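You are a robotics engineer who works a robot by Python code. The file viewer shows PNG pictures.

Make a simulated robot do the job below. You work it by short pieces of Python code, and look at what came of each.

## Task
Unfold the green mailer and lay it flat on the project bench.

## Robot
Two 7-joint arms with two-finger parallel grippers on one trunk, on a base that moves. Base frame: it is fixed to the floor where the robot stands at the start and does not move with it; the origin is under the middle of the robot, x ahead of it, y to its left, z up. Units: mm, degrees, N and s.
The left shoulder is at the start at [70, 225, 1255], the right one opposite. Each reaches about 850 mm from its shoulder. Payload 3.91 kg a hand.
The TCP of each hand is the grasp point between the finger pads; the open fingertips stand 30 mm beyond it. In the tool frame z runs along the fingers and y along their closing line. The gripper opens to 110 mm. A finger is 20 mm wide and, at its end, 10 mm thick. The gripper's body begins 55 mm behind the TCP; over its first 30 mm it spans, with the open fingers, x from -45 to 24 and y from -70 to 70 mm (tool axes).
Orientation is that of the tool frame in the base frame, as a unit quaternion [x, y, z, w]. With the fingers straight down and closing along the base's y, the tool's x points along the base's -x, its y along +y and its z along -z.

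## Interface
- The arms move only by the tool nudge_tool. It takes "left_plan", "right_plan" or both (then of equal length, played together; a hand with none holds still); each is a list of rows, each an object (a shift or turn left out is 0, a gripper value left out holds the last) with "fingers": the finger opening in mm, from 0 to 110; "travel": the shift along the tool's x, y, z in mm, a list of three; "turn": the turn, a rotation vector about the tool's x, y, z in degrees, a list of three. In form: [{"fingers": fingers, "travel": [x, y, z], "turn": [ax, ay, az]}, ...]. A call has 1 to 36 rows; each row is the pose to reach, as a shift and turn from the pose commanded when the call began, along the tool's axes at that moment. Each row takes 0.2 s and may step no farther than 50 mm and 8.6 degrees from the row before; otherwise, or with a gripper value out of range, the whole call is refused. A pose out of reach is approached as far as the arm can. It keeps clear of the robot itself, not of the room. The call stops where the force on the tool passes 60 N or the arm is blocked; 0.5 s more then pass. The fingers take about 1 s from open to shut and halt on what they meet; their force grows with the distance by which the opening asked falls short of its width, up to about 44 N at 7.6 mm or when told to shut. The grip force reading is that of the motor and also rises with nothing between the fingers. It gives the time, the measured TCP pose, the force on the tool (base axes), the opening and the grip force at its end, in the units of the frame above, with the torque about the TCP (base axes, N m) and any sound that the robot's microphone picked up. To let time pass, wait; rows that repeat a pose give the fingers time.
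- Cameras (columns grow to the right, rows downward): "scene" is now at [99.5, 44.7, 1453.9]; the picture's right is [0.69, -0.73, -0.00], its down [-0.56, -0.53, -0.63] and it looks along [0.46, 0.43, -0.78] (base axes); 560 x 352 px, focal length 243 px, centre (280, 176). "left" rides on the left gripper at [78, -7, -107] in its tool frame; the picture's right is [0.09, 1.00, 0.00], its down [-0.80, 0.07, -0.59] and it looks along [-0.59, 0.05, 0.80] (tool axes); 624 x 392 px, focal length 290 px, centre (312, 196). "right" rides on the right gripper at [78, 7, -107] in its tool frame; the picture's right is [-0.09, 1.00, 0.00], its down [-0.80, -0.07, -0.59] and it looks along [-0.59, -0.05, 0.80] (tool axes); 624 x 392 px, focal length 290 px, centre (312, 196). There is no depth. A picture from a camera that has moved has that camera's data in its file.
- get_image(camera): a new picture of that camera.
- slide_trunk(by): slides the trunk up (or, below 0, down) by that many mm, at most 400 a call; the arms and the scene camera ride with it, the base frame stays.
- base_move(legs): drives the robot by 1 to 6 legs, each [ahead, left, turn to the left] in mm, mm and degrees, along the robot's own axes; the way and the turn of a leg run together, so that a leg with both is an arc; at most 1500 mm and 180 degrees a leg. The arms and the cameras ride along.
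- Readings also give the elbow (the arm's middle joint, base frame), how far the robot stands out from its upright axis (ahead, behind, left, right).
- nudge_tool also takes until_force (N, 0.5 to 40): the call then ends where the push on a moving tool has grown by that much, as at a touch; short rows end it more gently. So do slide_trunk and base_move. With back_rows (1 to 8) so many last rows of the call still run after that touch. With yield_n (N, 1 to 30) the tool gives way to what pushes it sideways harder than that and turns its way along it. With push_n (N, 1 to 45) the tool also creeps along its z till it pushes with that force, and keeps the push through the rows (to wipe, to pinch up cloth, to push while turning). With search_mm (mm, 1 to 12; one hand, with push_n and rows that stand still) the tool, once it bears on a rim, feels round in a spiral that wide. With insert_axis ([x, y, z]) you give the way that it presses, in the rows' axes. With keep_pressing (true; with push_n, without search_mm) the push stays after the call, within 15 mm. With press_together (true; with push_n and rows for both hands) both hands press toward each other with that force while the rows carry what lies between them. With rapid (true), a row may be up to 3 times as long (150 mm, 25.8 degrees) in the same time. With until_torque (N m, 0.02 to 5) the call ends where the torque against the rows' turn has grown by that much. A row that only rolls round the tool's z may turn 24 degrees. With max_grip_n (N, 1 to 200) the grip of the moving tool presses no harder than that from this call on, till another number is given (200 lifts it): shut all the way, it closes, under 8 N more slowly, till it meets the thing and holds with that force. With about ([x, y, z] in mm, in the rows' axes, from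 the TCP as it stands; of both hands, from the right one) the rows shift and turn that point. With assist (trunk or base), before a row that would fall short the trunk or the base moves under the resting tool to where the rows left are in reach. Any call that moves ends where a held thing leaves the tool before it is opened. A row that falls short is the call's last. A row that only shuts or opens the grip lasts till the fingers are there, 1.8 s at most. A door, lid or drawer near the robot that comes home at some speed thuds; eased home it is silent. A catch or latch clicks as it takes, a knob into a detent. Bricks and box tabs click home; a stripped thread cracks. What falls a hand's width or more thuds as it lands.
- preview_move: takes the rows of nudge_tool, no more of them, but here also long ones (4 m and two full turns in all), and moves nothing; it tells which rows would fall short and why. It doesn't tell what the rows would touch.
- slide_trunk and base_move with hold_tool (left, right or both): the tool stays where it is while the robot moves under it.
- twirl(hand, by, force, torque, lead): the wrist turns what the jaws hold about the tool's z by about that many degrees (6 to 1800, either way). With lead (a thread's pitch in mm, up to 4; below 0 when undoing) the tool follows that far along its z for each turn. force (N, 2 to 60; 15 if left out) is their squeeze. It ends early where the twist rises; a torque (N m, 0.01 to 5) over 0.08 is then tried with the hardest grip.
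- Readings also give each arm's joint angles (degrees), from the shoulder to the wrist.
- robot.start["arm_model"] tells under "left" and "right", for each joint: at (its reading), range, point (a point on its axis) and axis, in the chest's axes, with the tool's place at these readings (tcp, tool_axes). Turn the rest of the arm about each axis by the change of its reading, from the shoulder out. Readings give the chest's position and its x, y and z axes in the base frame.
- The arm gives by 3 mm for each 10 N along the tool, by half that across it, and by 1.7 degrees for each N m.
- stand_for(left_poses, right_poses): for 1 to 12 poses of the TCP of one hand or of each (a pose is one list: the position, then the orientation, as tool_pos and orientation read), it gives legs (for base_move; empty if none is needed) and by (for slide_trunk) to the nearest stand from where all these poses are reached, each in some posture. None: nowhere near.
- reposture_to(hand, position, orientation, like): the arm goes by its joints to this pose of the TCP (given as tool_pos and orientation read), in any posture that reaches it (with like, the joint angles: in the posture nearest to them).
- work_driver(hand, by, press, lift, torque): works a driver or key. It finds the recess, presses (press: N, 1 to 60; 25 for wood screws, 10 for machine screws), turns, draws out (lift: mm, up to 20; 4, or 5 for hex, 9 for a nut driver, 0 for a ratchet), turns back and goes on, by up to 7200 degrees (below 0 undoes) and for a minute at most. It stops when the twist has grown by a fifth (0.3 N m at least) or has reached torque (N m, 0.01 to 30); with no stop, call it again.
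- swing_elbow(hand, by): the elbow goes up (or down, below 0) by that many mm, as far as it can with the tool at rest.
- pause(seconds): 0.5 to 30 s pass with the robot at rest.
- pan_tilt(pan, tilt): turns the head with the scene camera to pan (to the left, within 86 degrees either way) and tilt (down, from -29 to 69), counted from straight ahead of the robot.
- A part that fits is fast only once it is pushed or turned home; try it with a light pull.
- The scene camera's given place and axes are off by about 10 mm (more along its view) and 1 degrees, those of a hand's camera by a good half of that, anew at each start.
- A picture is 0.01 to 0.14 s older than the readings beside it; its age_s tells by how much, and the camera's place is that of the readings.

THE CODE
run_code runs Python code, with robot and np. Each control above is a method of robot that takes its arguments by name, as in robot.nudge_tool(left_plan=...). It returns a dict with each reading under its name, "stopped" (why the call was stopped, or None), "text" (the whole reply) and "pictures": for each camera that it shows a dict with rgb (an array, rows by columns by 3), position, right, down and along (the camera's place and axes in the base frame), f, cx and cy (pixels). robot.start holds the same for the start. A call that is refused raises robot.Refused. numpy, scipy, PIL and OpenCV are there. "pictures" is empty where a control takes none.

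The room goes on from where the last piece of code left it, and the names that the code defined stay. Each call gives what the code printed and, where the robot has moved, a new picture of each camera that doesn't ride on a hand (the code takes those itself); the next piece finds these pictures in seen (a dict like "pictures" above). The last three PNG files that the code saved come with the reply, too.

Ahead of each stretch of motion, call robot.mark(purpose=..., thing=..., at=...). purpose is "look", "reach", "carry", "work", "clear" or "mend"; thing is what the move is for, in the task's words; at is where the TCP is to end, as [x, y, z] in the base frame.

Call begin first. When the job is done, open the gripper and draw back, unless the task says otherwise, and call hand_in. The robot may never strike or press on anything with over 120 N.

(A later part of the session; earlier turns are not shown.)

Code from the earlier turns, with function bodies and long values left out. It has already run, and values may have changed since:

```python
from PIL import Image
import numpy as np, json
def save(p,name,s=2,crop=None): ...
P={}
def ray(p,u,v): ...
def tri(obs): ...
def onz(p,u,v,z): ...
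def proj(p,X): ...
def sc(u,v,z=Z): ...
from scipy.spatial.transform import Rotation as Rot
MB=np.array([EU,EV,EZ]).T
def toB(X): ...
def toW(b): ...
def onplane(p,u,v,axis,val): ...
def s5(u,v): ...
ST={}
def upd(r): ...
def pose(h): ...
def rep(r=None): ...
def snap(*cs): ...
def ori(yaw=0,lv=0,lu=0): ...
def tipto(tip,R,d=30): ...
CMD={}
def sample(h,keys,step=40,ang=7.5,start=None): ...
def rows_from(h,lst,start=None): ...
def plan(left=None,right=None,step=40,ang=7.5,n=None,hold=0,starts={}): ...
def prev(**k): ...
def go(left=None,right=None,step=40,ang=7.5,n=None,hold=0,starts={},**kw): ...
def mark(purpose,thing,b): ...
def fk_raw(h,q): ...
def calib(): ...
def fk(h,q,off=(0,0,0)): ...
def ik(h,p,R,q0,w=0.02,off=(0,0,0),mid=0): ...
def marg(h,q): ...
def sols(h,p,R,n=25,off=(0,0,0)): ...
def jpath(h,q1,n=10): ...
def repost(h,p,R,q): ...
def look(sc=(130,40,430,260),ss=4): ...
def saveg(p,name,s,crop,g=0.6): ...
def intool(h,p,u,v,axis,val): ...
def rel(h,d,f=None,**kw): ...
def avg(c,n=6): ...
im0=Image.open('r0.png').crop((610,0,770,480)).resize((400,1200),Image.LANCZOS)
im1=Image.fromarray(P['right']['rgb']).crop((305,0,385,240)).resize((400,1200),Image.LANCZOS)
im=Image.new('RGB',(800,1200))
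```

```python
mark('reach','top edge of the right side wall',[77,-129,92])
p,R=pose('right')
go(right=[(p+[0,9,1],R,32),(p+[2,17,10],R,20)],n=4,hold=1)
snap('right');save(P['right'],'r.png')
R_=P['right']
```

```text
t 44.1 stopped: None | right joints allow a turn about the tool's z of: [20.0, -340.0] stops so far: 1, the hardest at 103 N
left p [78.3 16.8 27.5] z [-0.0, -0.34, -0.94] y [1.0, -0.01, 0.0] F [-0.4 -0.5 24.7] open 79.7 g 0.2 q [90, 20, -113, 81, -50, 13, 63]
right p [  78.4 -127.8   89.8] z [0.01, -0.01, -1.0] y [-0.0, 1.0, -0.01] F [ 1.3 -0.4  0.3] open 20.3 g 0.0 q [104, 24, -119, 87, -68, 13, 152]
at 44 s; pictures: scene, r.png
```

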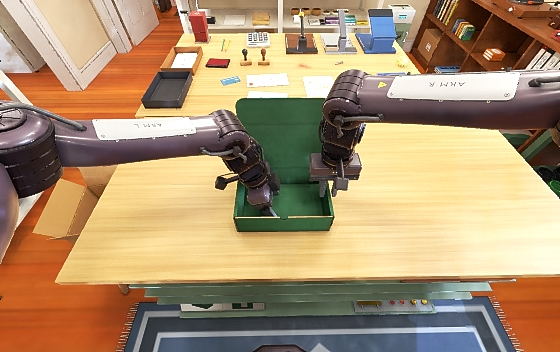

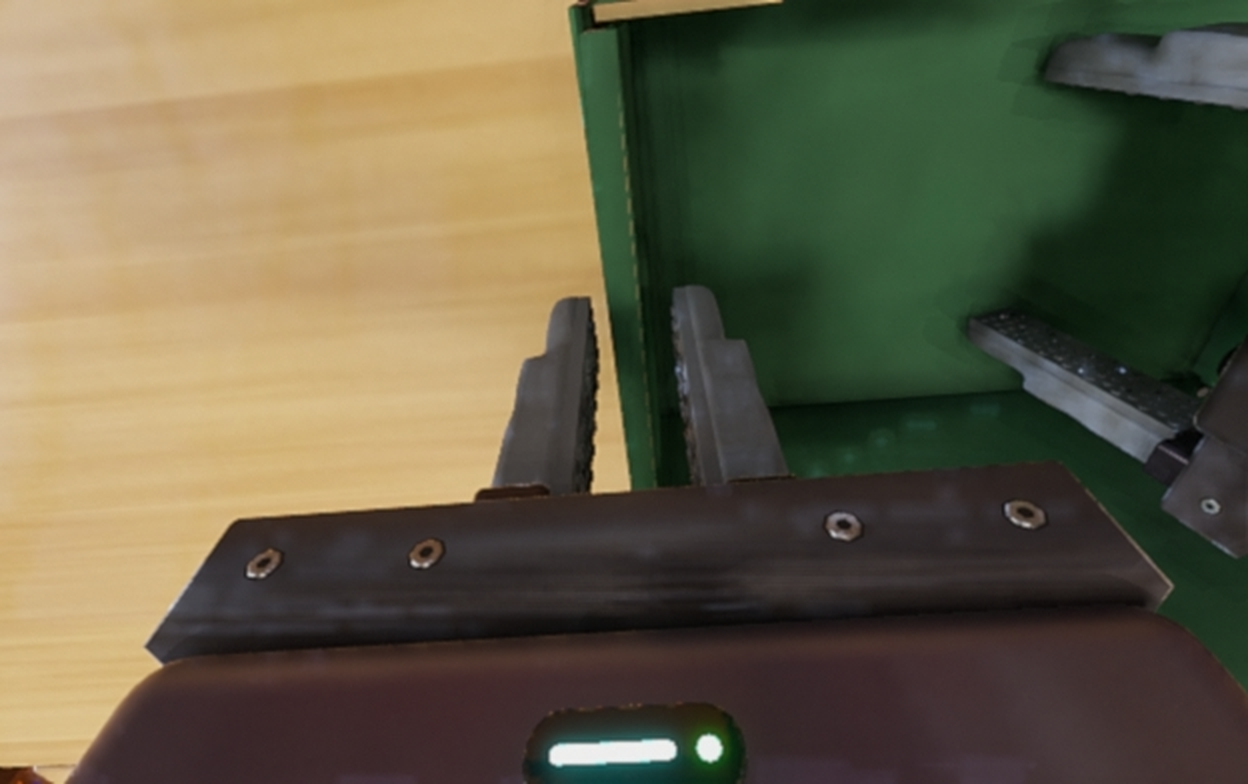

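```python
def arc(h,piv,axis,deg,n,f=None,extra=(0,0,0),hold=1,**kw):
    p,R=pose(h);piv=np.array(piv,float);keys=[]
    for i in range(1,n+1):
        Q=Rot.from_rotvec(np.array(axis,float)*np.radians(deg*i/n));keys.append((piv+Q.apply(p-piv)+np.array(extra)*i/n,Q*R,f))
    return go(**{h:keys},n=n,hold=hold,**kw)
mark('work','top edge of the right side wall',[78,-140,90])
rel('right',[0,-1.4,1.8],18,n=1)
rel('right',[0,0,0],0,n=1,hold=2,max_grip_n=20)
snap('right');save(P['right'],'r0.png')
p,R=pose('right');PIV=p+R.apply([0,-4.7,29])
arc('right',PIV,[1,0,0],14,5,0)
snap('scene','right');save(P['right'],'r.png');save(P['scene'],'s.png',7,(205,150,375,260));print(MB.T@np.array(ST['right_moment'])*1000)
```

```text
t 45.5 stopped: None | right joints allow a turn about the tool's z of: [20.0, -340.0] stops so far: 1, the hardest at 103 N
left p [78.3 16.8 27.5] z [-0.0, -0.34, -0.94] y [1.0, -0.01, 0.0] F [-0.7 -0.4 25.7] open 79.7 g 0.1 q [90, 20, -113, 81, -50, 13, 63]
right p [  76.9 -130.    93.3] z [0.01, -0.01, -1.0] y [-0.0, 1.0, -0.01] F [ 0.1  0.4 -0.4] open 18.3 g 0.0 q [104, 25, -118, 88, -68, 13, 152]
t 47.1 stopped: None | right joints allow a turn about the tool's z of: [20.0, -340.0] stops so far: 1, the hardest at 103 N
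left p [78.3 16.8 27.5] z [-0.0, -0.34, -0.94] y [1.0, -0.01, 0.0] F [-0.2 -0.5 25.5] open 79.7 g 0.0 q [90, 20, -113, 81, -50, 13, 63]
right p [  78.6 -129.9   91.7] z [0.01, -0.01, -1.0] y [-0.0, 1.0, -0.01] F [-0.5  0.6 -0.7] open 8.8 g 19.2 q [104, 25, -118, 88, -68, 13, 152]
t 48.4 stopped: None | right joints allow a turn about the tool's z of: [30.0, -330.0] stops so far: 1, the hardest at 103 N
left p [78.3 16.8 27.5] z [-0.0, -0.34, -0.94] y [1.0, -0.01, 0.0] F [-1.2 -0.3 25.5] open 79.7 g 0.1 q [90, 20, -113, 81, -50, 13, 63]
right p [  76.4 -135.9   93.3] z [0.0, 0.23, -0.97] y [-0.0, 0.97, 0.23] F [0.2 2.2 0. ] open 9.8 g 21.3 q [102, 36, -116, 92, -59, 16, 148]
[-137.9  -42.4   90. ]
at 48 s; pictures: scene, r0.png, r.png, s.png
```

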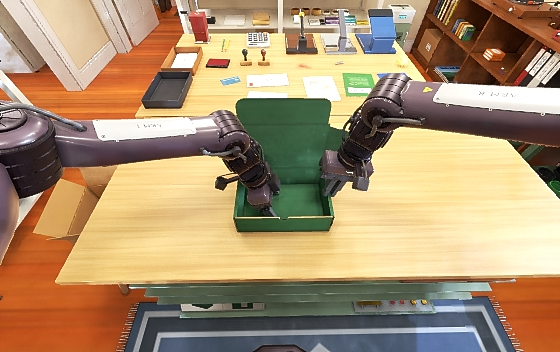

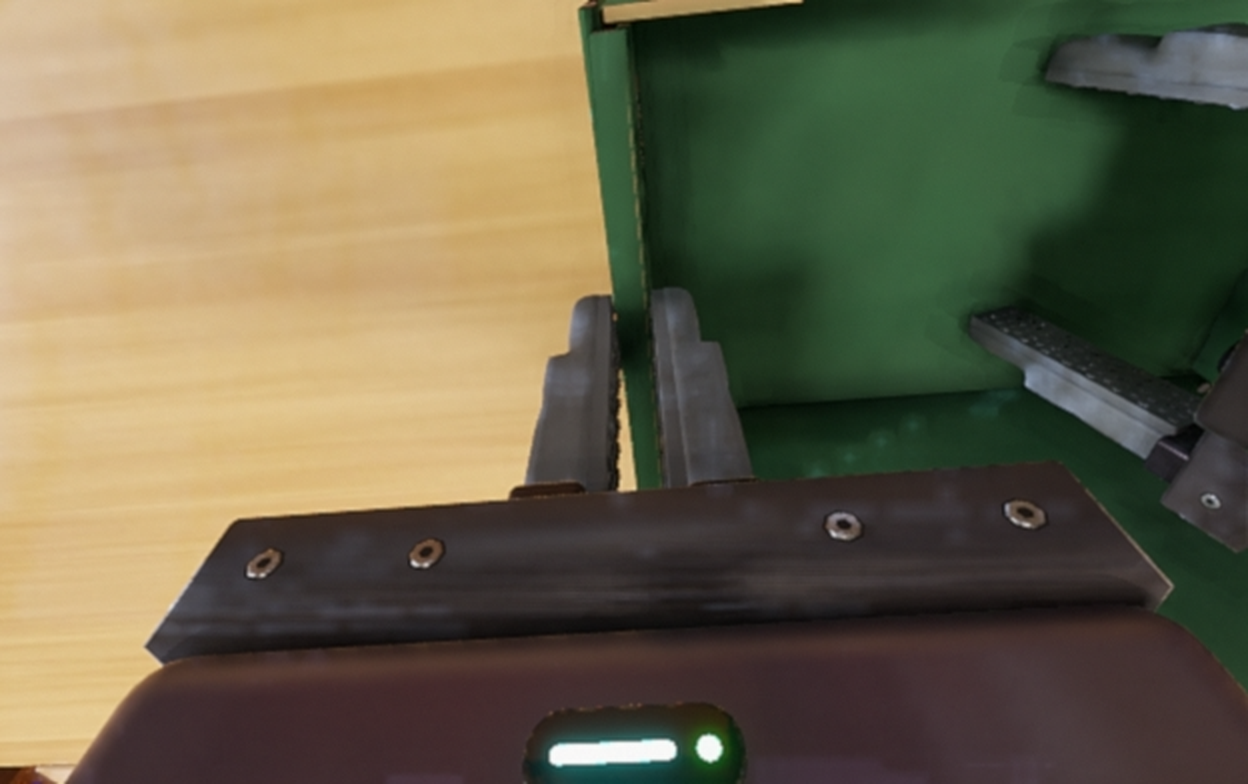

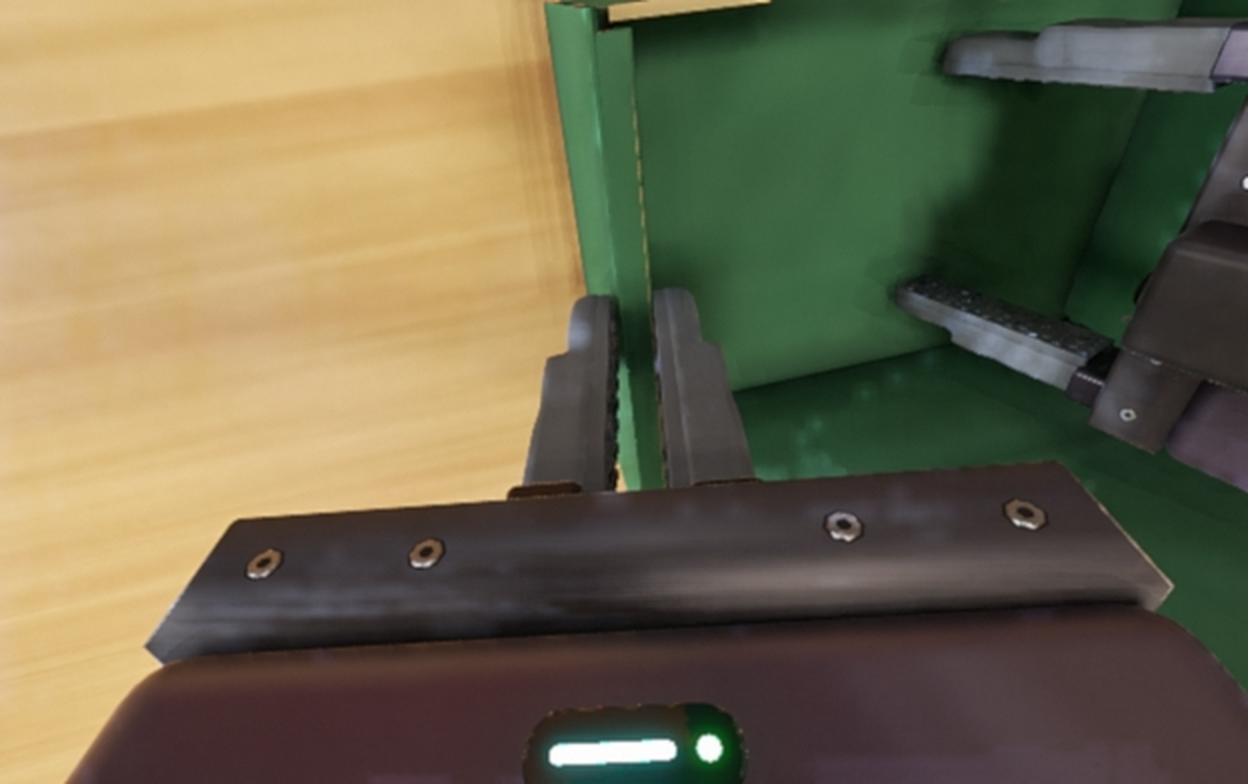

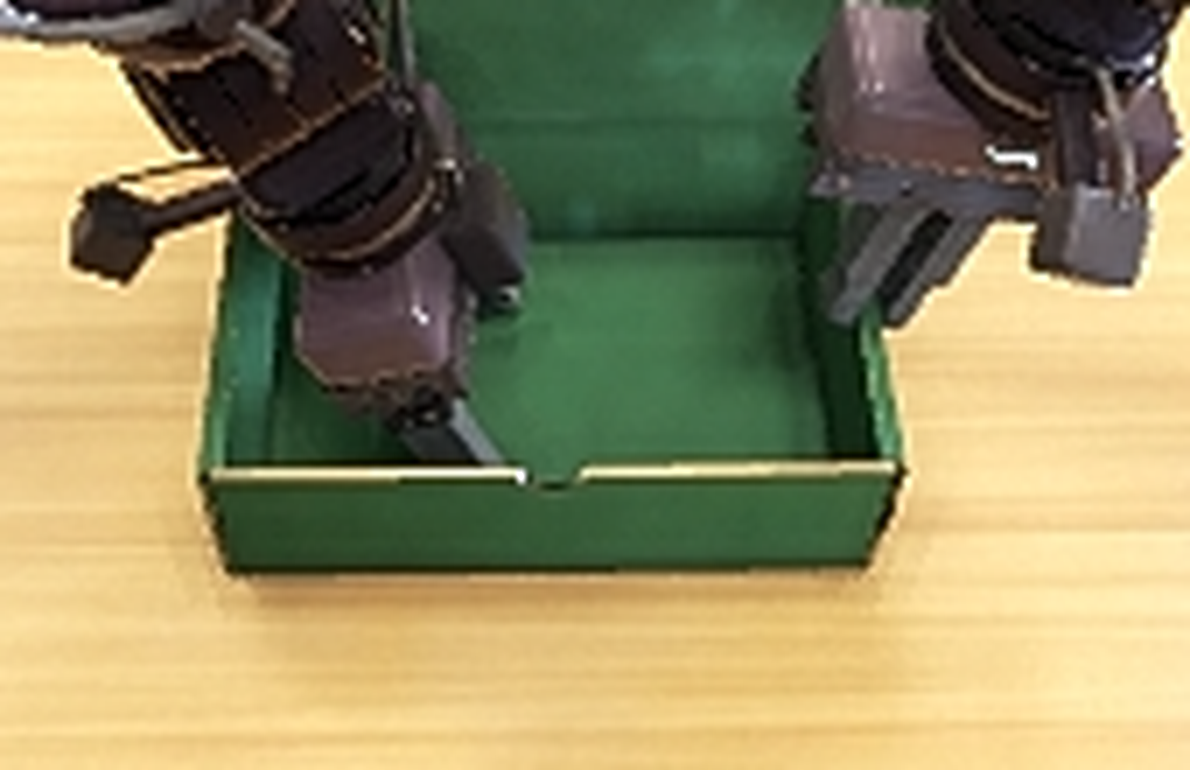

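```python
p,R=pose('right');PIV=p+R.apply([0,-4.9,29])
arc('right',PIV,[1,0,0],14,5,0)
snap('scene','right','left');save(P['right'],'r.png');save(P['scene'],'s.png',7,(205,150,375,260));saveg(P['left'],'l.png',4,(170,150,460,290),0.5);print(MB.T@np.array(ST['right_moment'])*1000)
```

```text
t 50.0 stopped: None | right joints allow a turn about the tool's z of: [30.0, -330.0] stops so far: 1, the hardest at 103 N
left p [78.3 16.8 27.5] z [-0.0, -0.33, -0.94] y [1.0, -0.01, -0.0] F [-1.4 -0.1 24.9] open 79.7 g 0.1 q [90, 20, -113, 80, -50, 13, 63]
right p [  76.6 -143.6   90.5] z [0.0, 0.45, -0.89] y [-0.0, 0.89, 0.45] F [-0.   2.4  0.7] open 10.5 g 21.8 q [98, 45, -113, 92, -51, 22, 142]
[-94.8  -3.   20. ]
at 50 s; pictures: scene, r.png, s.png, l.png
```

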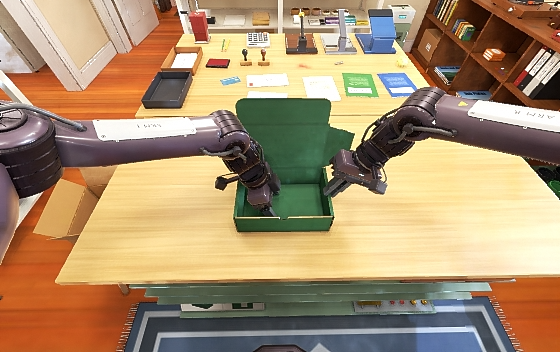

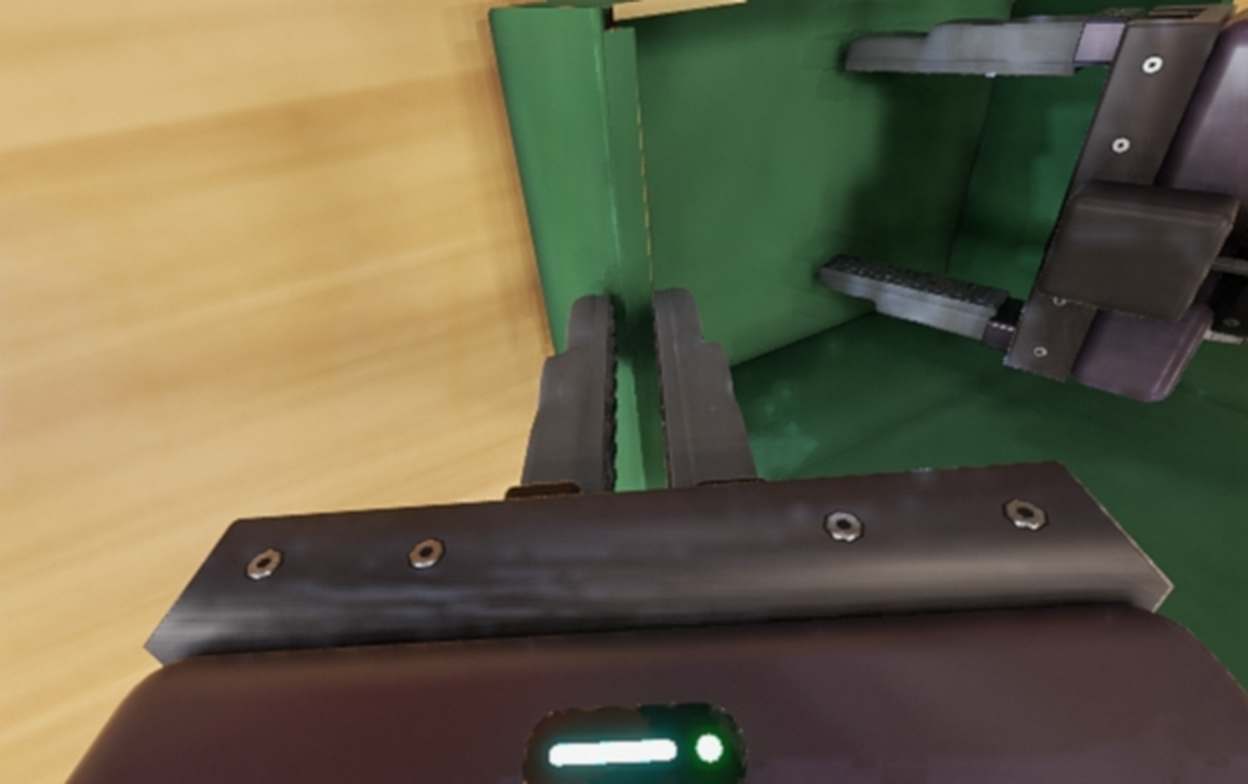

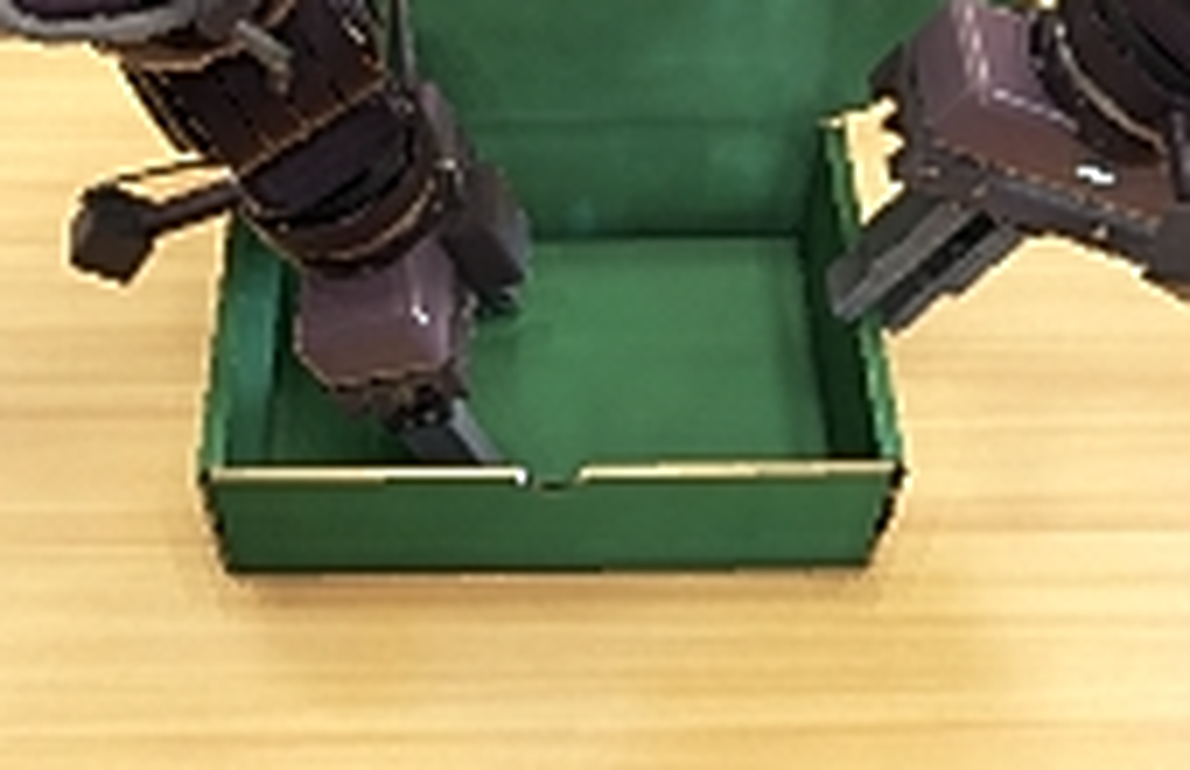

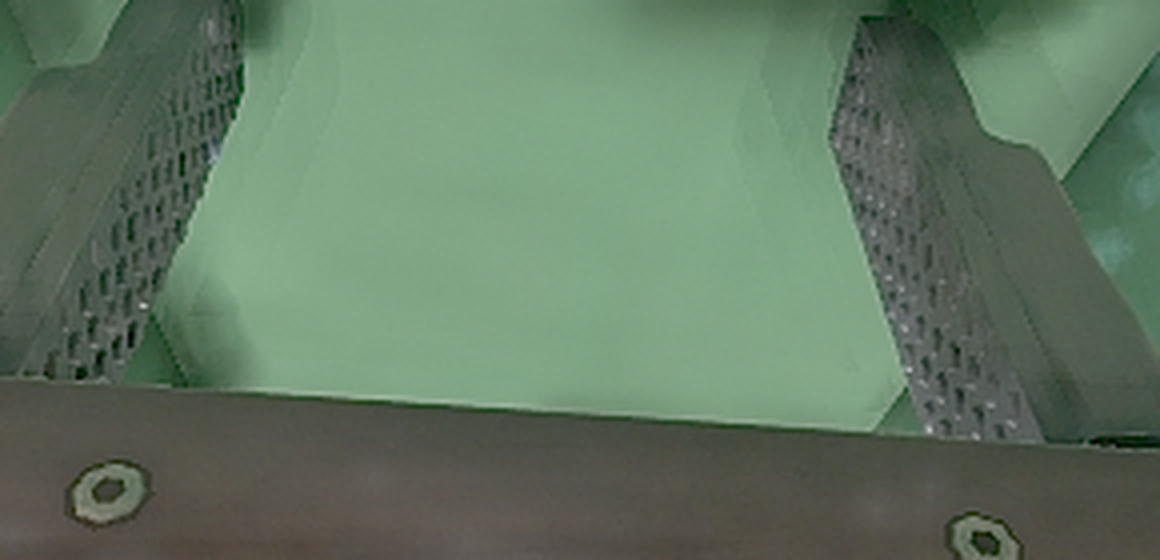

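```python
C0=np.array([77,-130.2,62.])
keys=[(tipto(C0,ori(0,a)),ori(0,a),18) for a in (-22,-15,-8,-1,6,12)]
prev(right=keys)
mark('work','top edge of the right side wall',keys[-1][0])
CMD['rightf']=18
go(right=keys,hold=1,max_grip_n=200)
rel('right',[0,0,0],0,n=1,hold=2)
snap('scene','right');save(P['right'],'r0.png');save(P['scene'],'s.png',7,(205,130,375,260))
```

```text
every row is in reach
t 51.7 stopped: None | right joints allow a turn about the tool's z of: [20.0, -340.0] stops so far: 1, the hardest at 103 N
left p [78.3 16.8 27.5] z [-0.0, -0.34, -0.94] y [1.0, -0.01, 0.0] F [-0.  -0.4 24.2] open 79.7 g 0.1 q [90, 21, -113, 81, -50, 13, 63]
right p [  77.7 -124.4   92.4] z [0.0, -0.2, -0.98] y [0.0, 0.98, -0.2] F [-0.4  0.3  0.9] open 18.6 g 0.1 q [105, 15, -121, 82, -76, 13, 155]
t 52.9 stopped: None | right joints allow a turn about the tool's z of: [20.0, -340.0] stops so far: 1, the hardest at 103 N
left p [78.3 16.8 27.5] z [-0.0, -0.34, -0.94] y [1.0, -0.01, 0.0] F [-0.5 -1.3 24.9] open 79.7 g 0.0 q [90, 21, -113, 81, -50, 13, 63]
right p [  77.8 -123.9   92.6] z [0.0, -0.19, -0.98] y [-0.0, 0.98, -0.19] F [-0.2 -0.3 -0.2] open 9.3 g 43.8 q [105, 15, -121, 82, -76, 13, 155]
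at 53 s; pictures: scene, r0.png, s.png
```

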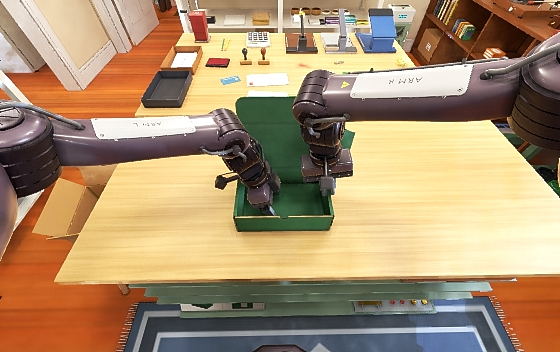

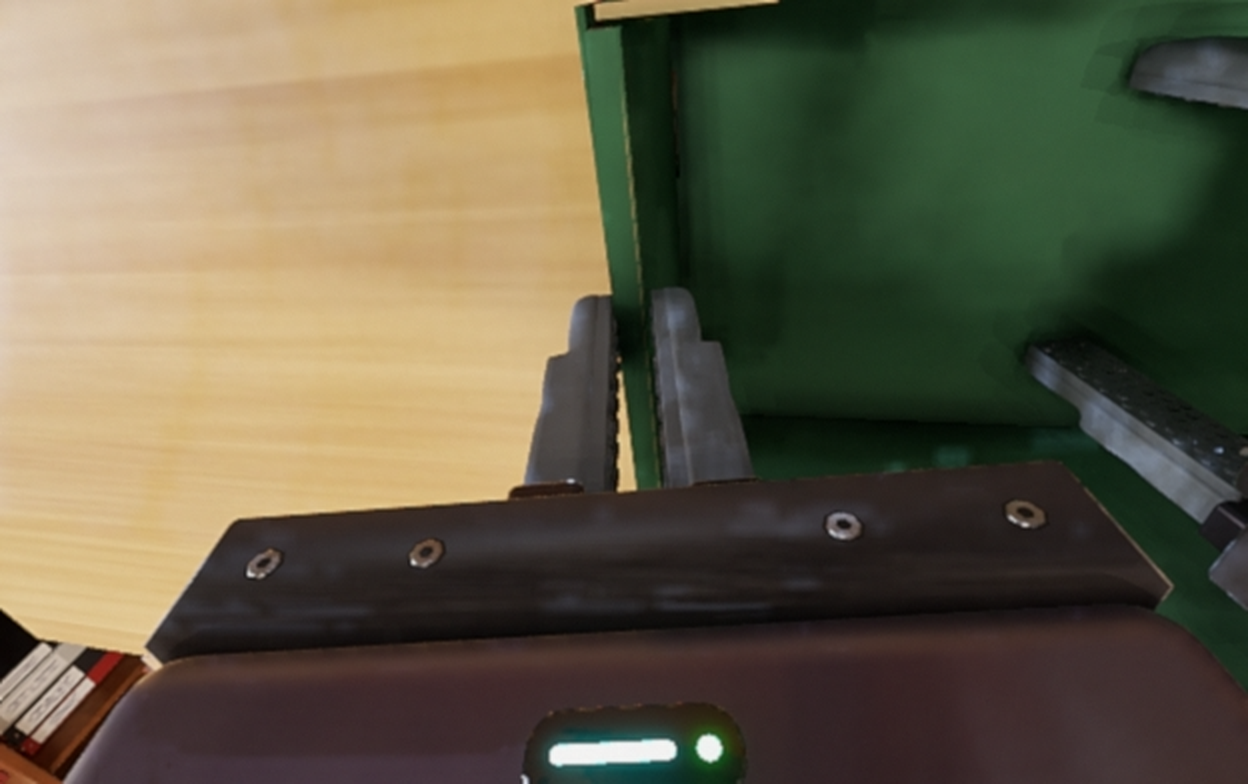

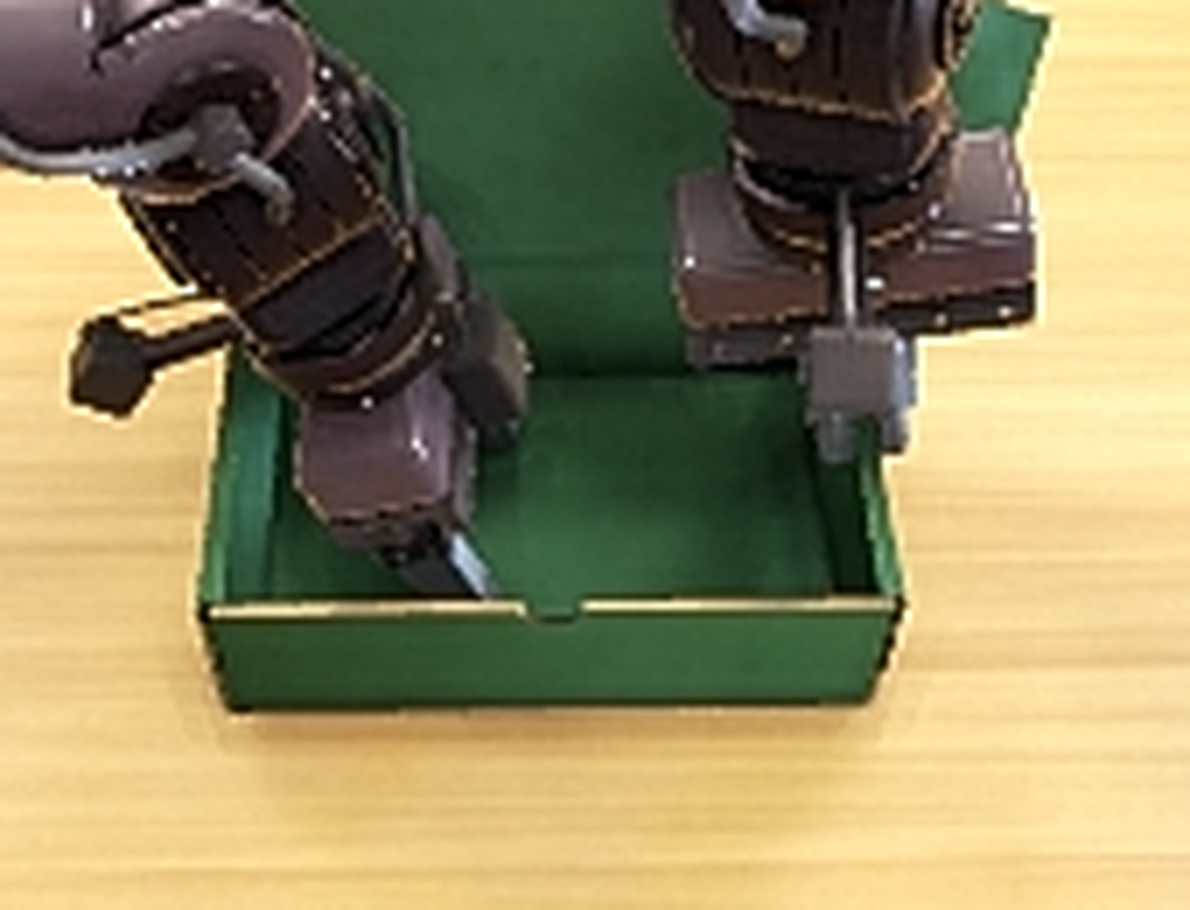

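```python
p,R=pose('right');PIV=p+R.apply([0,-4.7,25])
mark('work','top edge of the right side wall',[77,-131,93])
arc('right',PIV,[1,0,0],13,5,0)
snap('scene','right');save(P['right'],'r.png');save(P['scene'],'s.png',7,(205,130,375,260));print(MB.T@np.array(ST['right_moment'])*1000)
im0=Image.open('r0.png').crop((560,0,760,320)).resize((600,960),Image.LANCZOS)
im1=Image.fromarray(P['right']['rgb']).crop((280,0,380,160)).resize((600,960),Image.LANCZOS)
im=Image.new('RGB',(1200,960));im.paste(im0,(0,0));im.paste(im1,(600,0))
Image.fromarray((255*(np.array(im)/255.)**0.6).astype(np.uint8)).save('c.png')
```

```text
t 54.2 stopped: None | right joints allow a turn about the tool's z of: [20.0, -340.0] stops so far: 1, the hardest at 103 N
left p [78.4 16.8 27.5] z [-0.0, -0.34, -0.94] y [1.0, -0.01, 0.0] F [-0.5  0.2 25. ] open 79.7 g 0.1 q [90, 20, -113, 80, -50, 13, 63]
right p [  77.3 -130.5   94.4] z [0.0, 0.02, -1.0] y [-0.0, 1.0, 0.02] F [ 0.9 -1.2 -1. ] open 8.3 g 44.3 q [104, 26, -118, 88, -68, 14, 152]
[-75.7  -8.8  30. ]
at 54 s; pictures: scene, r.png, s.png, c.png
```

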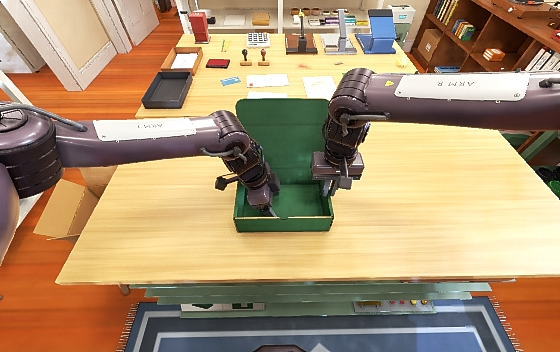

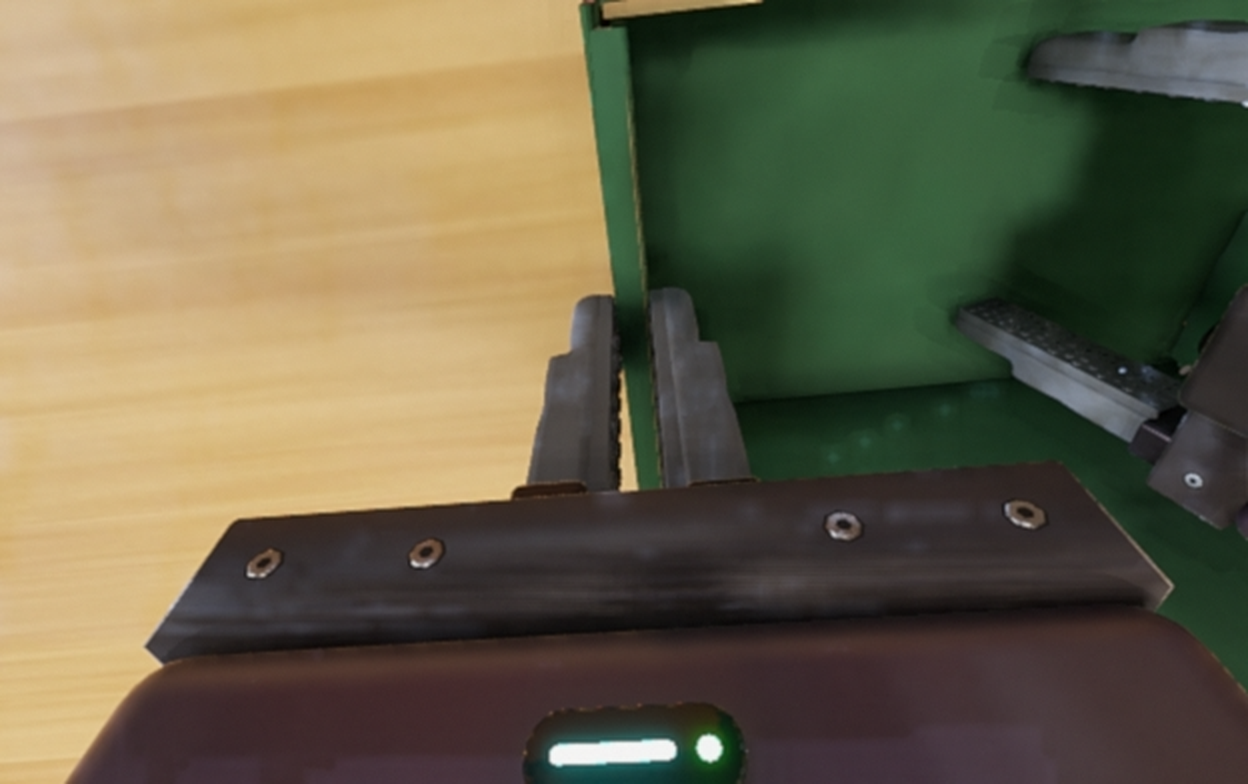

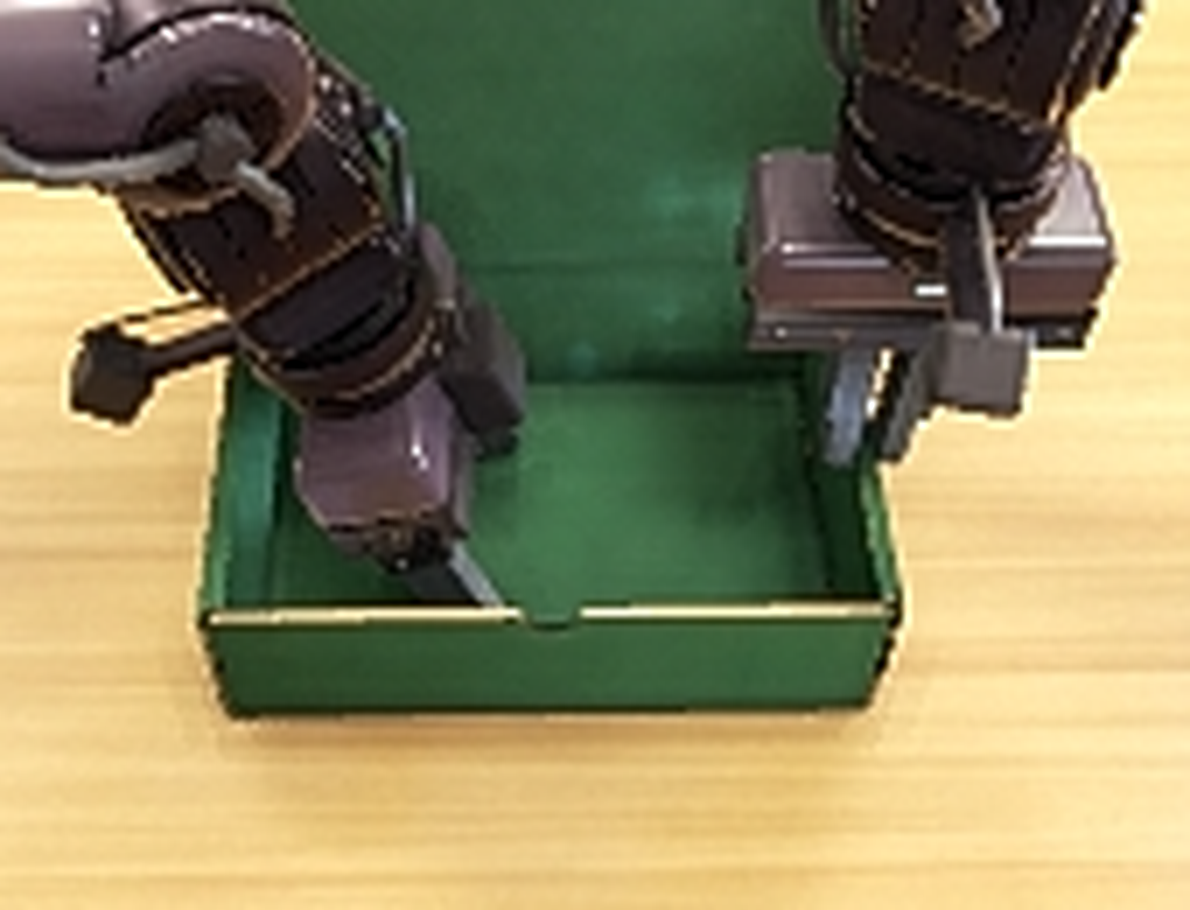

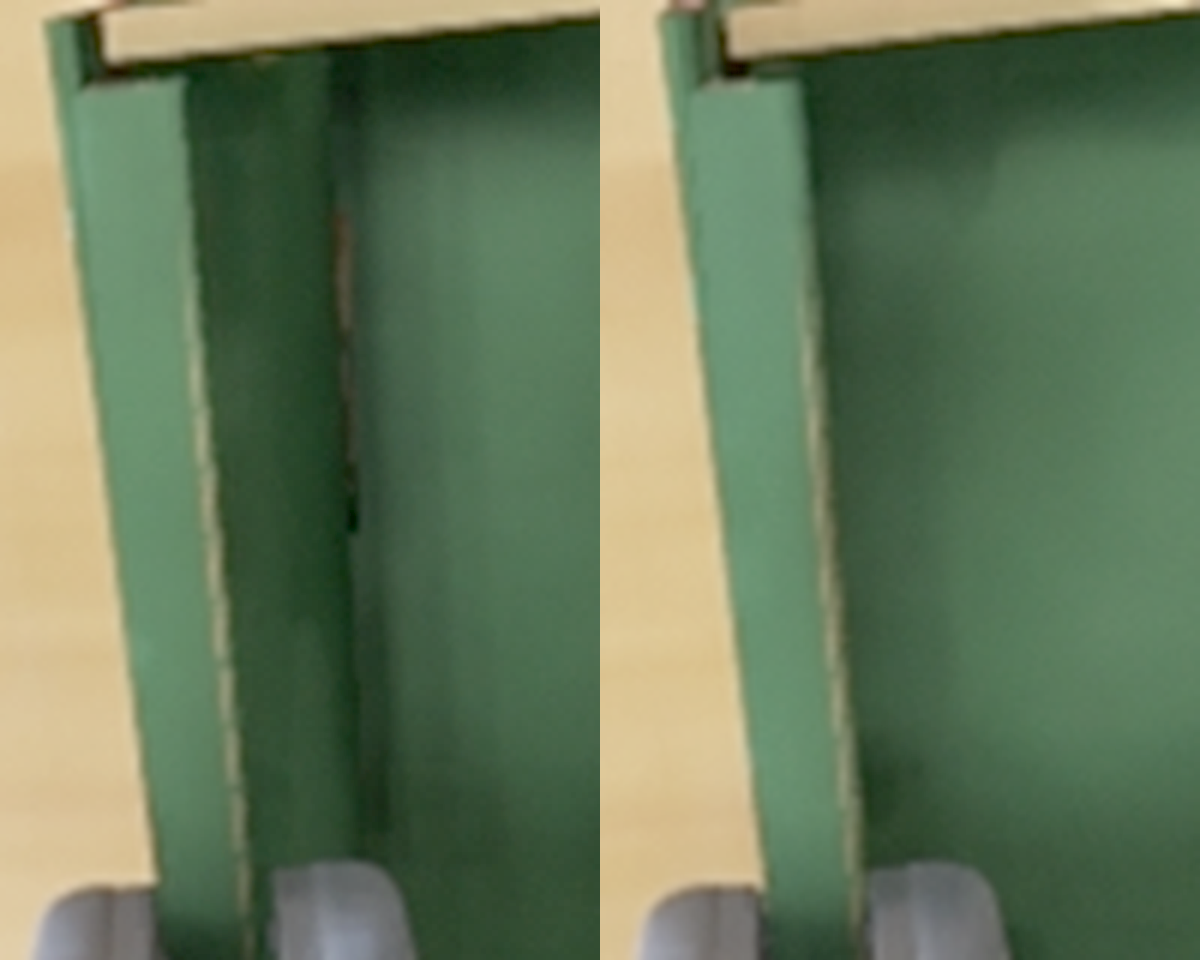

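```python
p,R=pose('right');PIV=p+R.apply([0,-4.2,28])
mark('work','top edge of the right side wall',[77,-140,93])
arc('right',PIV,[1,0,0],16,6,0)
snap('scene','right');save(P['right'],'r.png');save(P['scene'],'s.png',7,(205,130,375,260));print(MB.T@np.array(ST['right_moment'])*1000)
saveg(P['right'],'c.png',6,(260,0,380,160))
```

```text
t 55.8 stopped: None | right joints allow a turn about the tool's z of: [30.0, -330.0] stops so far: 1, the hardest at 103 N
left p [78.4 16.8 27.5] z [-0.0, -0.34, -0.94] y [1.0, -0.01, 0.0] F [-1.2 -0.2 26. ] open 79.7 g 0.0 q [90, 20, -113, 80, -50, 13, 63]
right p [  77.3 -138.6   95.6] z [0.0, 0.29, -0.96] y [-0.0, 0.96, 0.29] F [-0.8 -1.1  0.8] open 9.0 g 44.1 q [101, 39, -114, 92, -58, 18, 145]
[-242.3  -42.6   40. ]
at 56 s; pictures: scene, r.png, s.png, c.png
```

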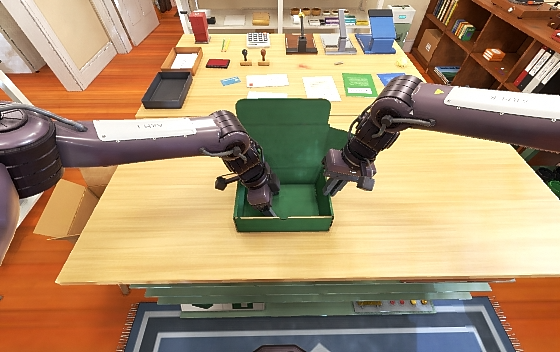

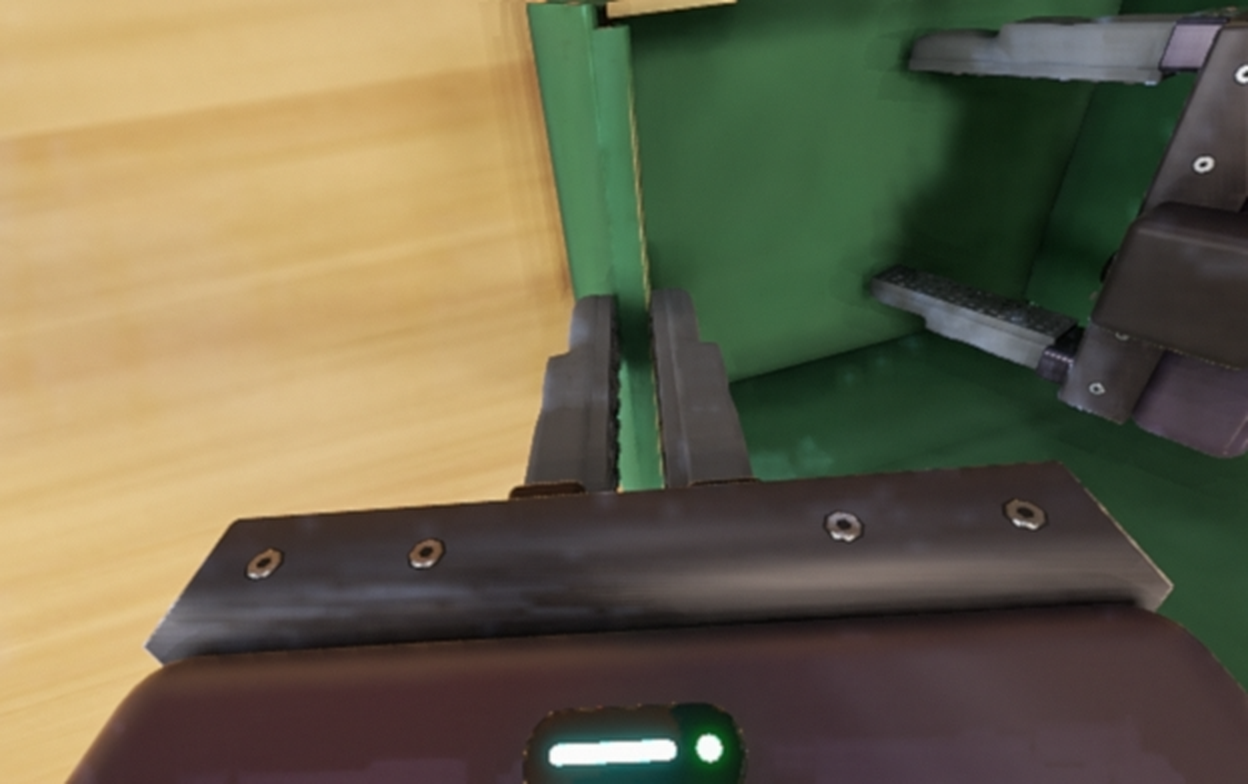

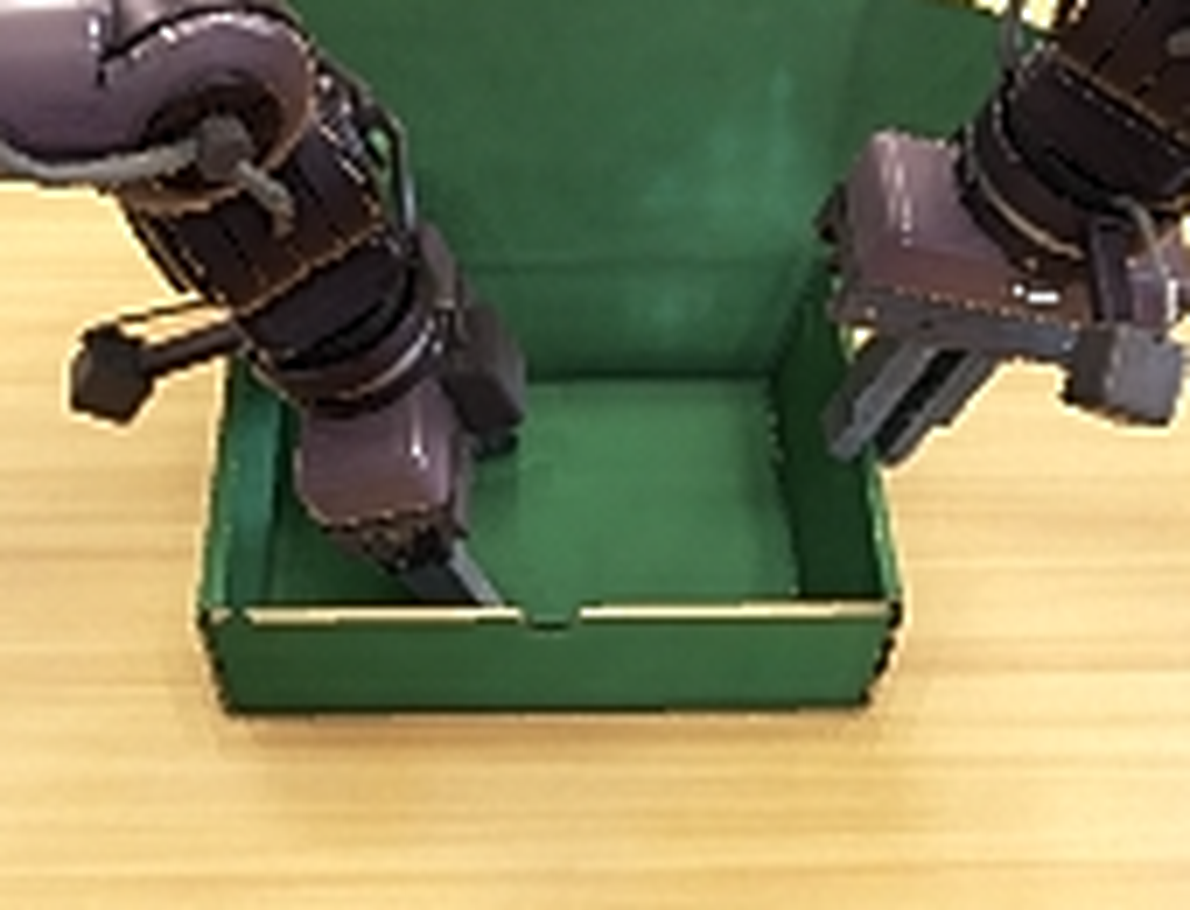

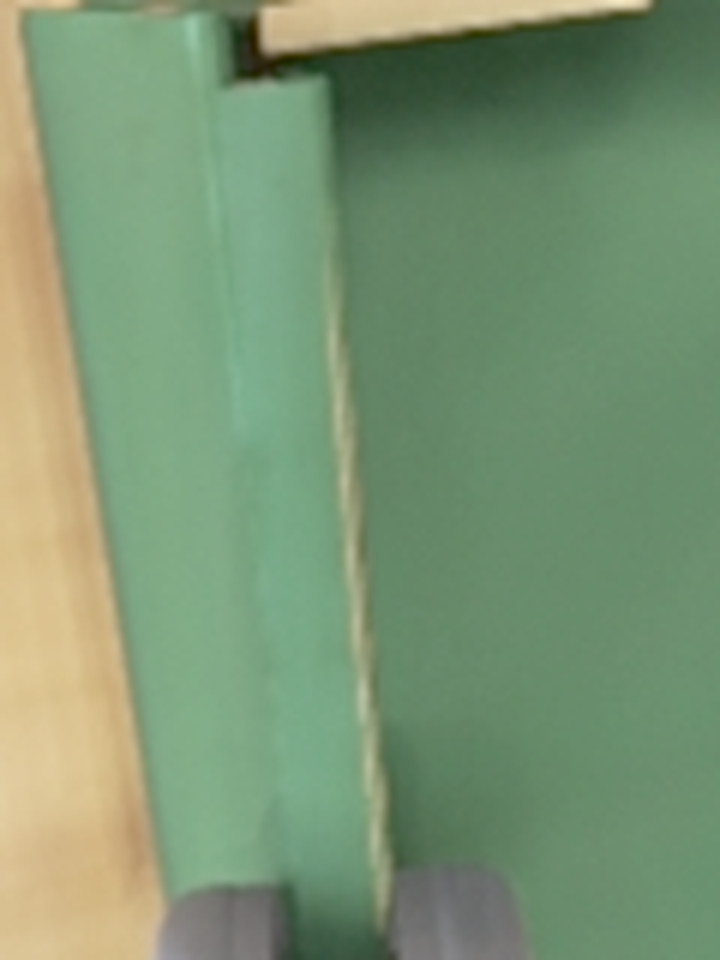

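```python
p,R=pose('right');PIV=p+R.apply([0,-4.2,28])
mark('work','right side wall of the green mailer',[77,-152,90])
arc('right',PIV,[1,0,0],20,6,0,extra=(0,-3,-0.5))
snap('scene','right');save(P['right'],'r.png');save(P['scene'],'s.png',7,(225,130,395,260));print(MB.T@np.array(ST['right_moment'])*1000)
```

```text
t 57.4 stopped: None | right joints allow a turn about the tool's z of: [40.0, -320.0] stops so far: 1, the hardest at 103 N
left p [78.3 16.8 27.5] z [-0.0, -0.34, -0.94] y [1.0, -0.01, 0.0] F [ 0.7  0.2 24.7] open 79.7 g 0.0 q [90, 20, -113, 80, -50, 13, 62]
right p [  78.6 -149.4   94.2] z [-0.0, 0.61, -0.79] y [-0.0, 0.79, 0.61] F [-1.9 -1.   7.3] open 3.6 g 44.0 q [94, 51, -112, 91, -44, 30, 138]
[ 142.9 -115.6   30. ]
at 57 s; pictures: scene, r.png, s.png
```

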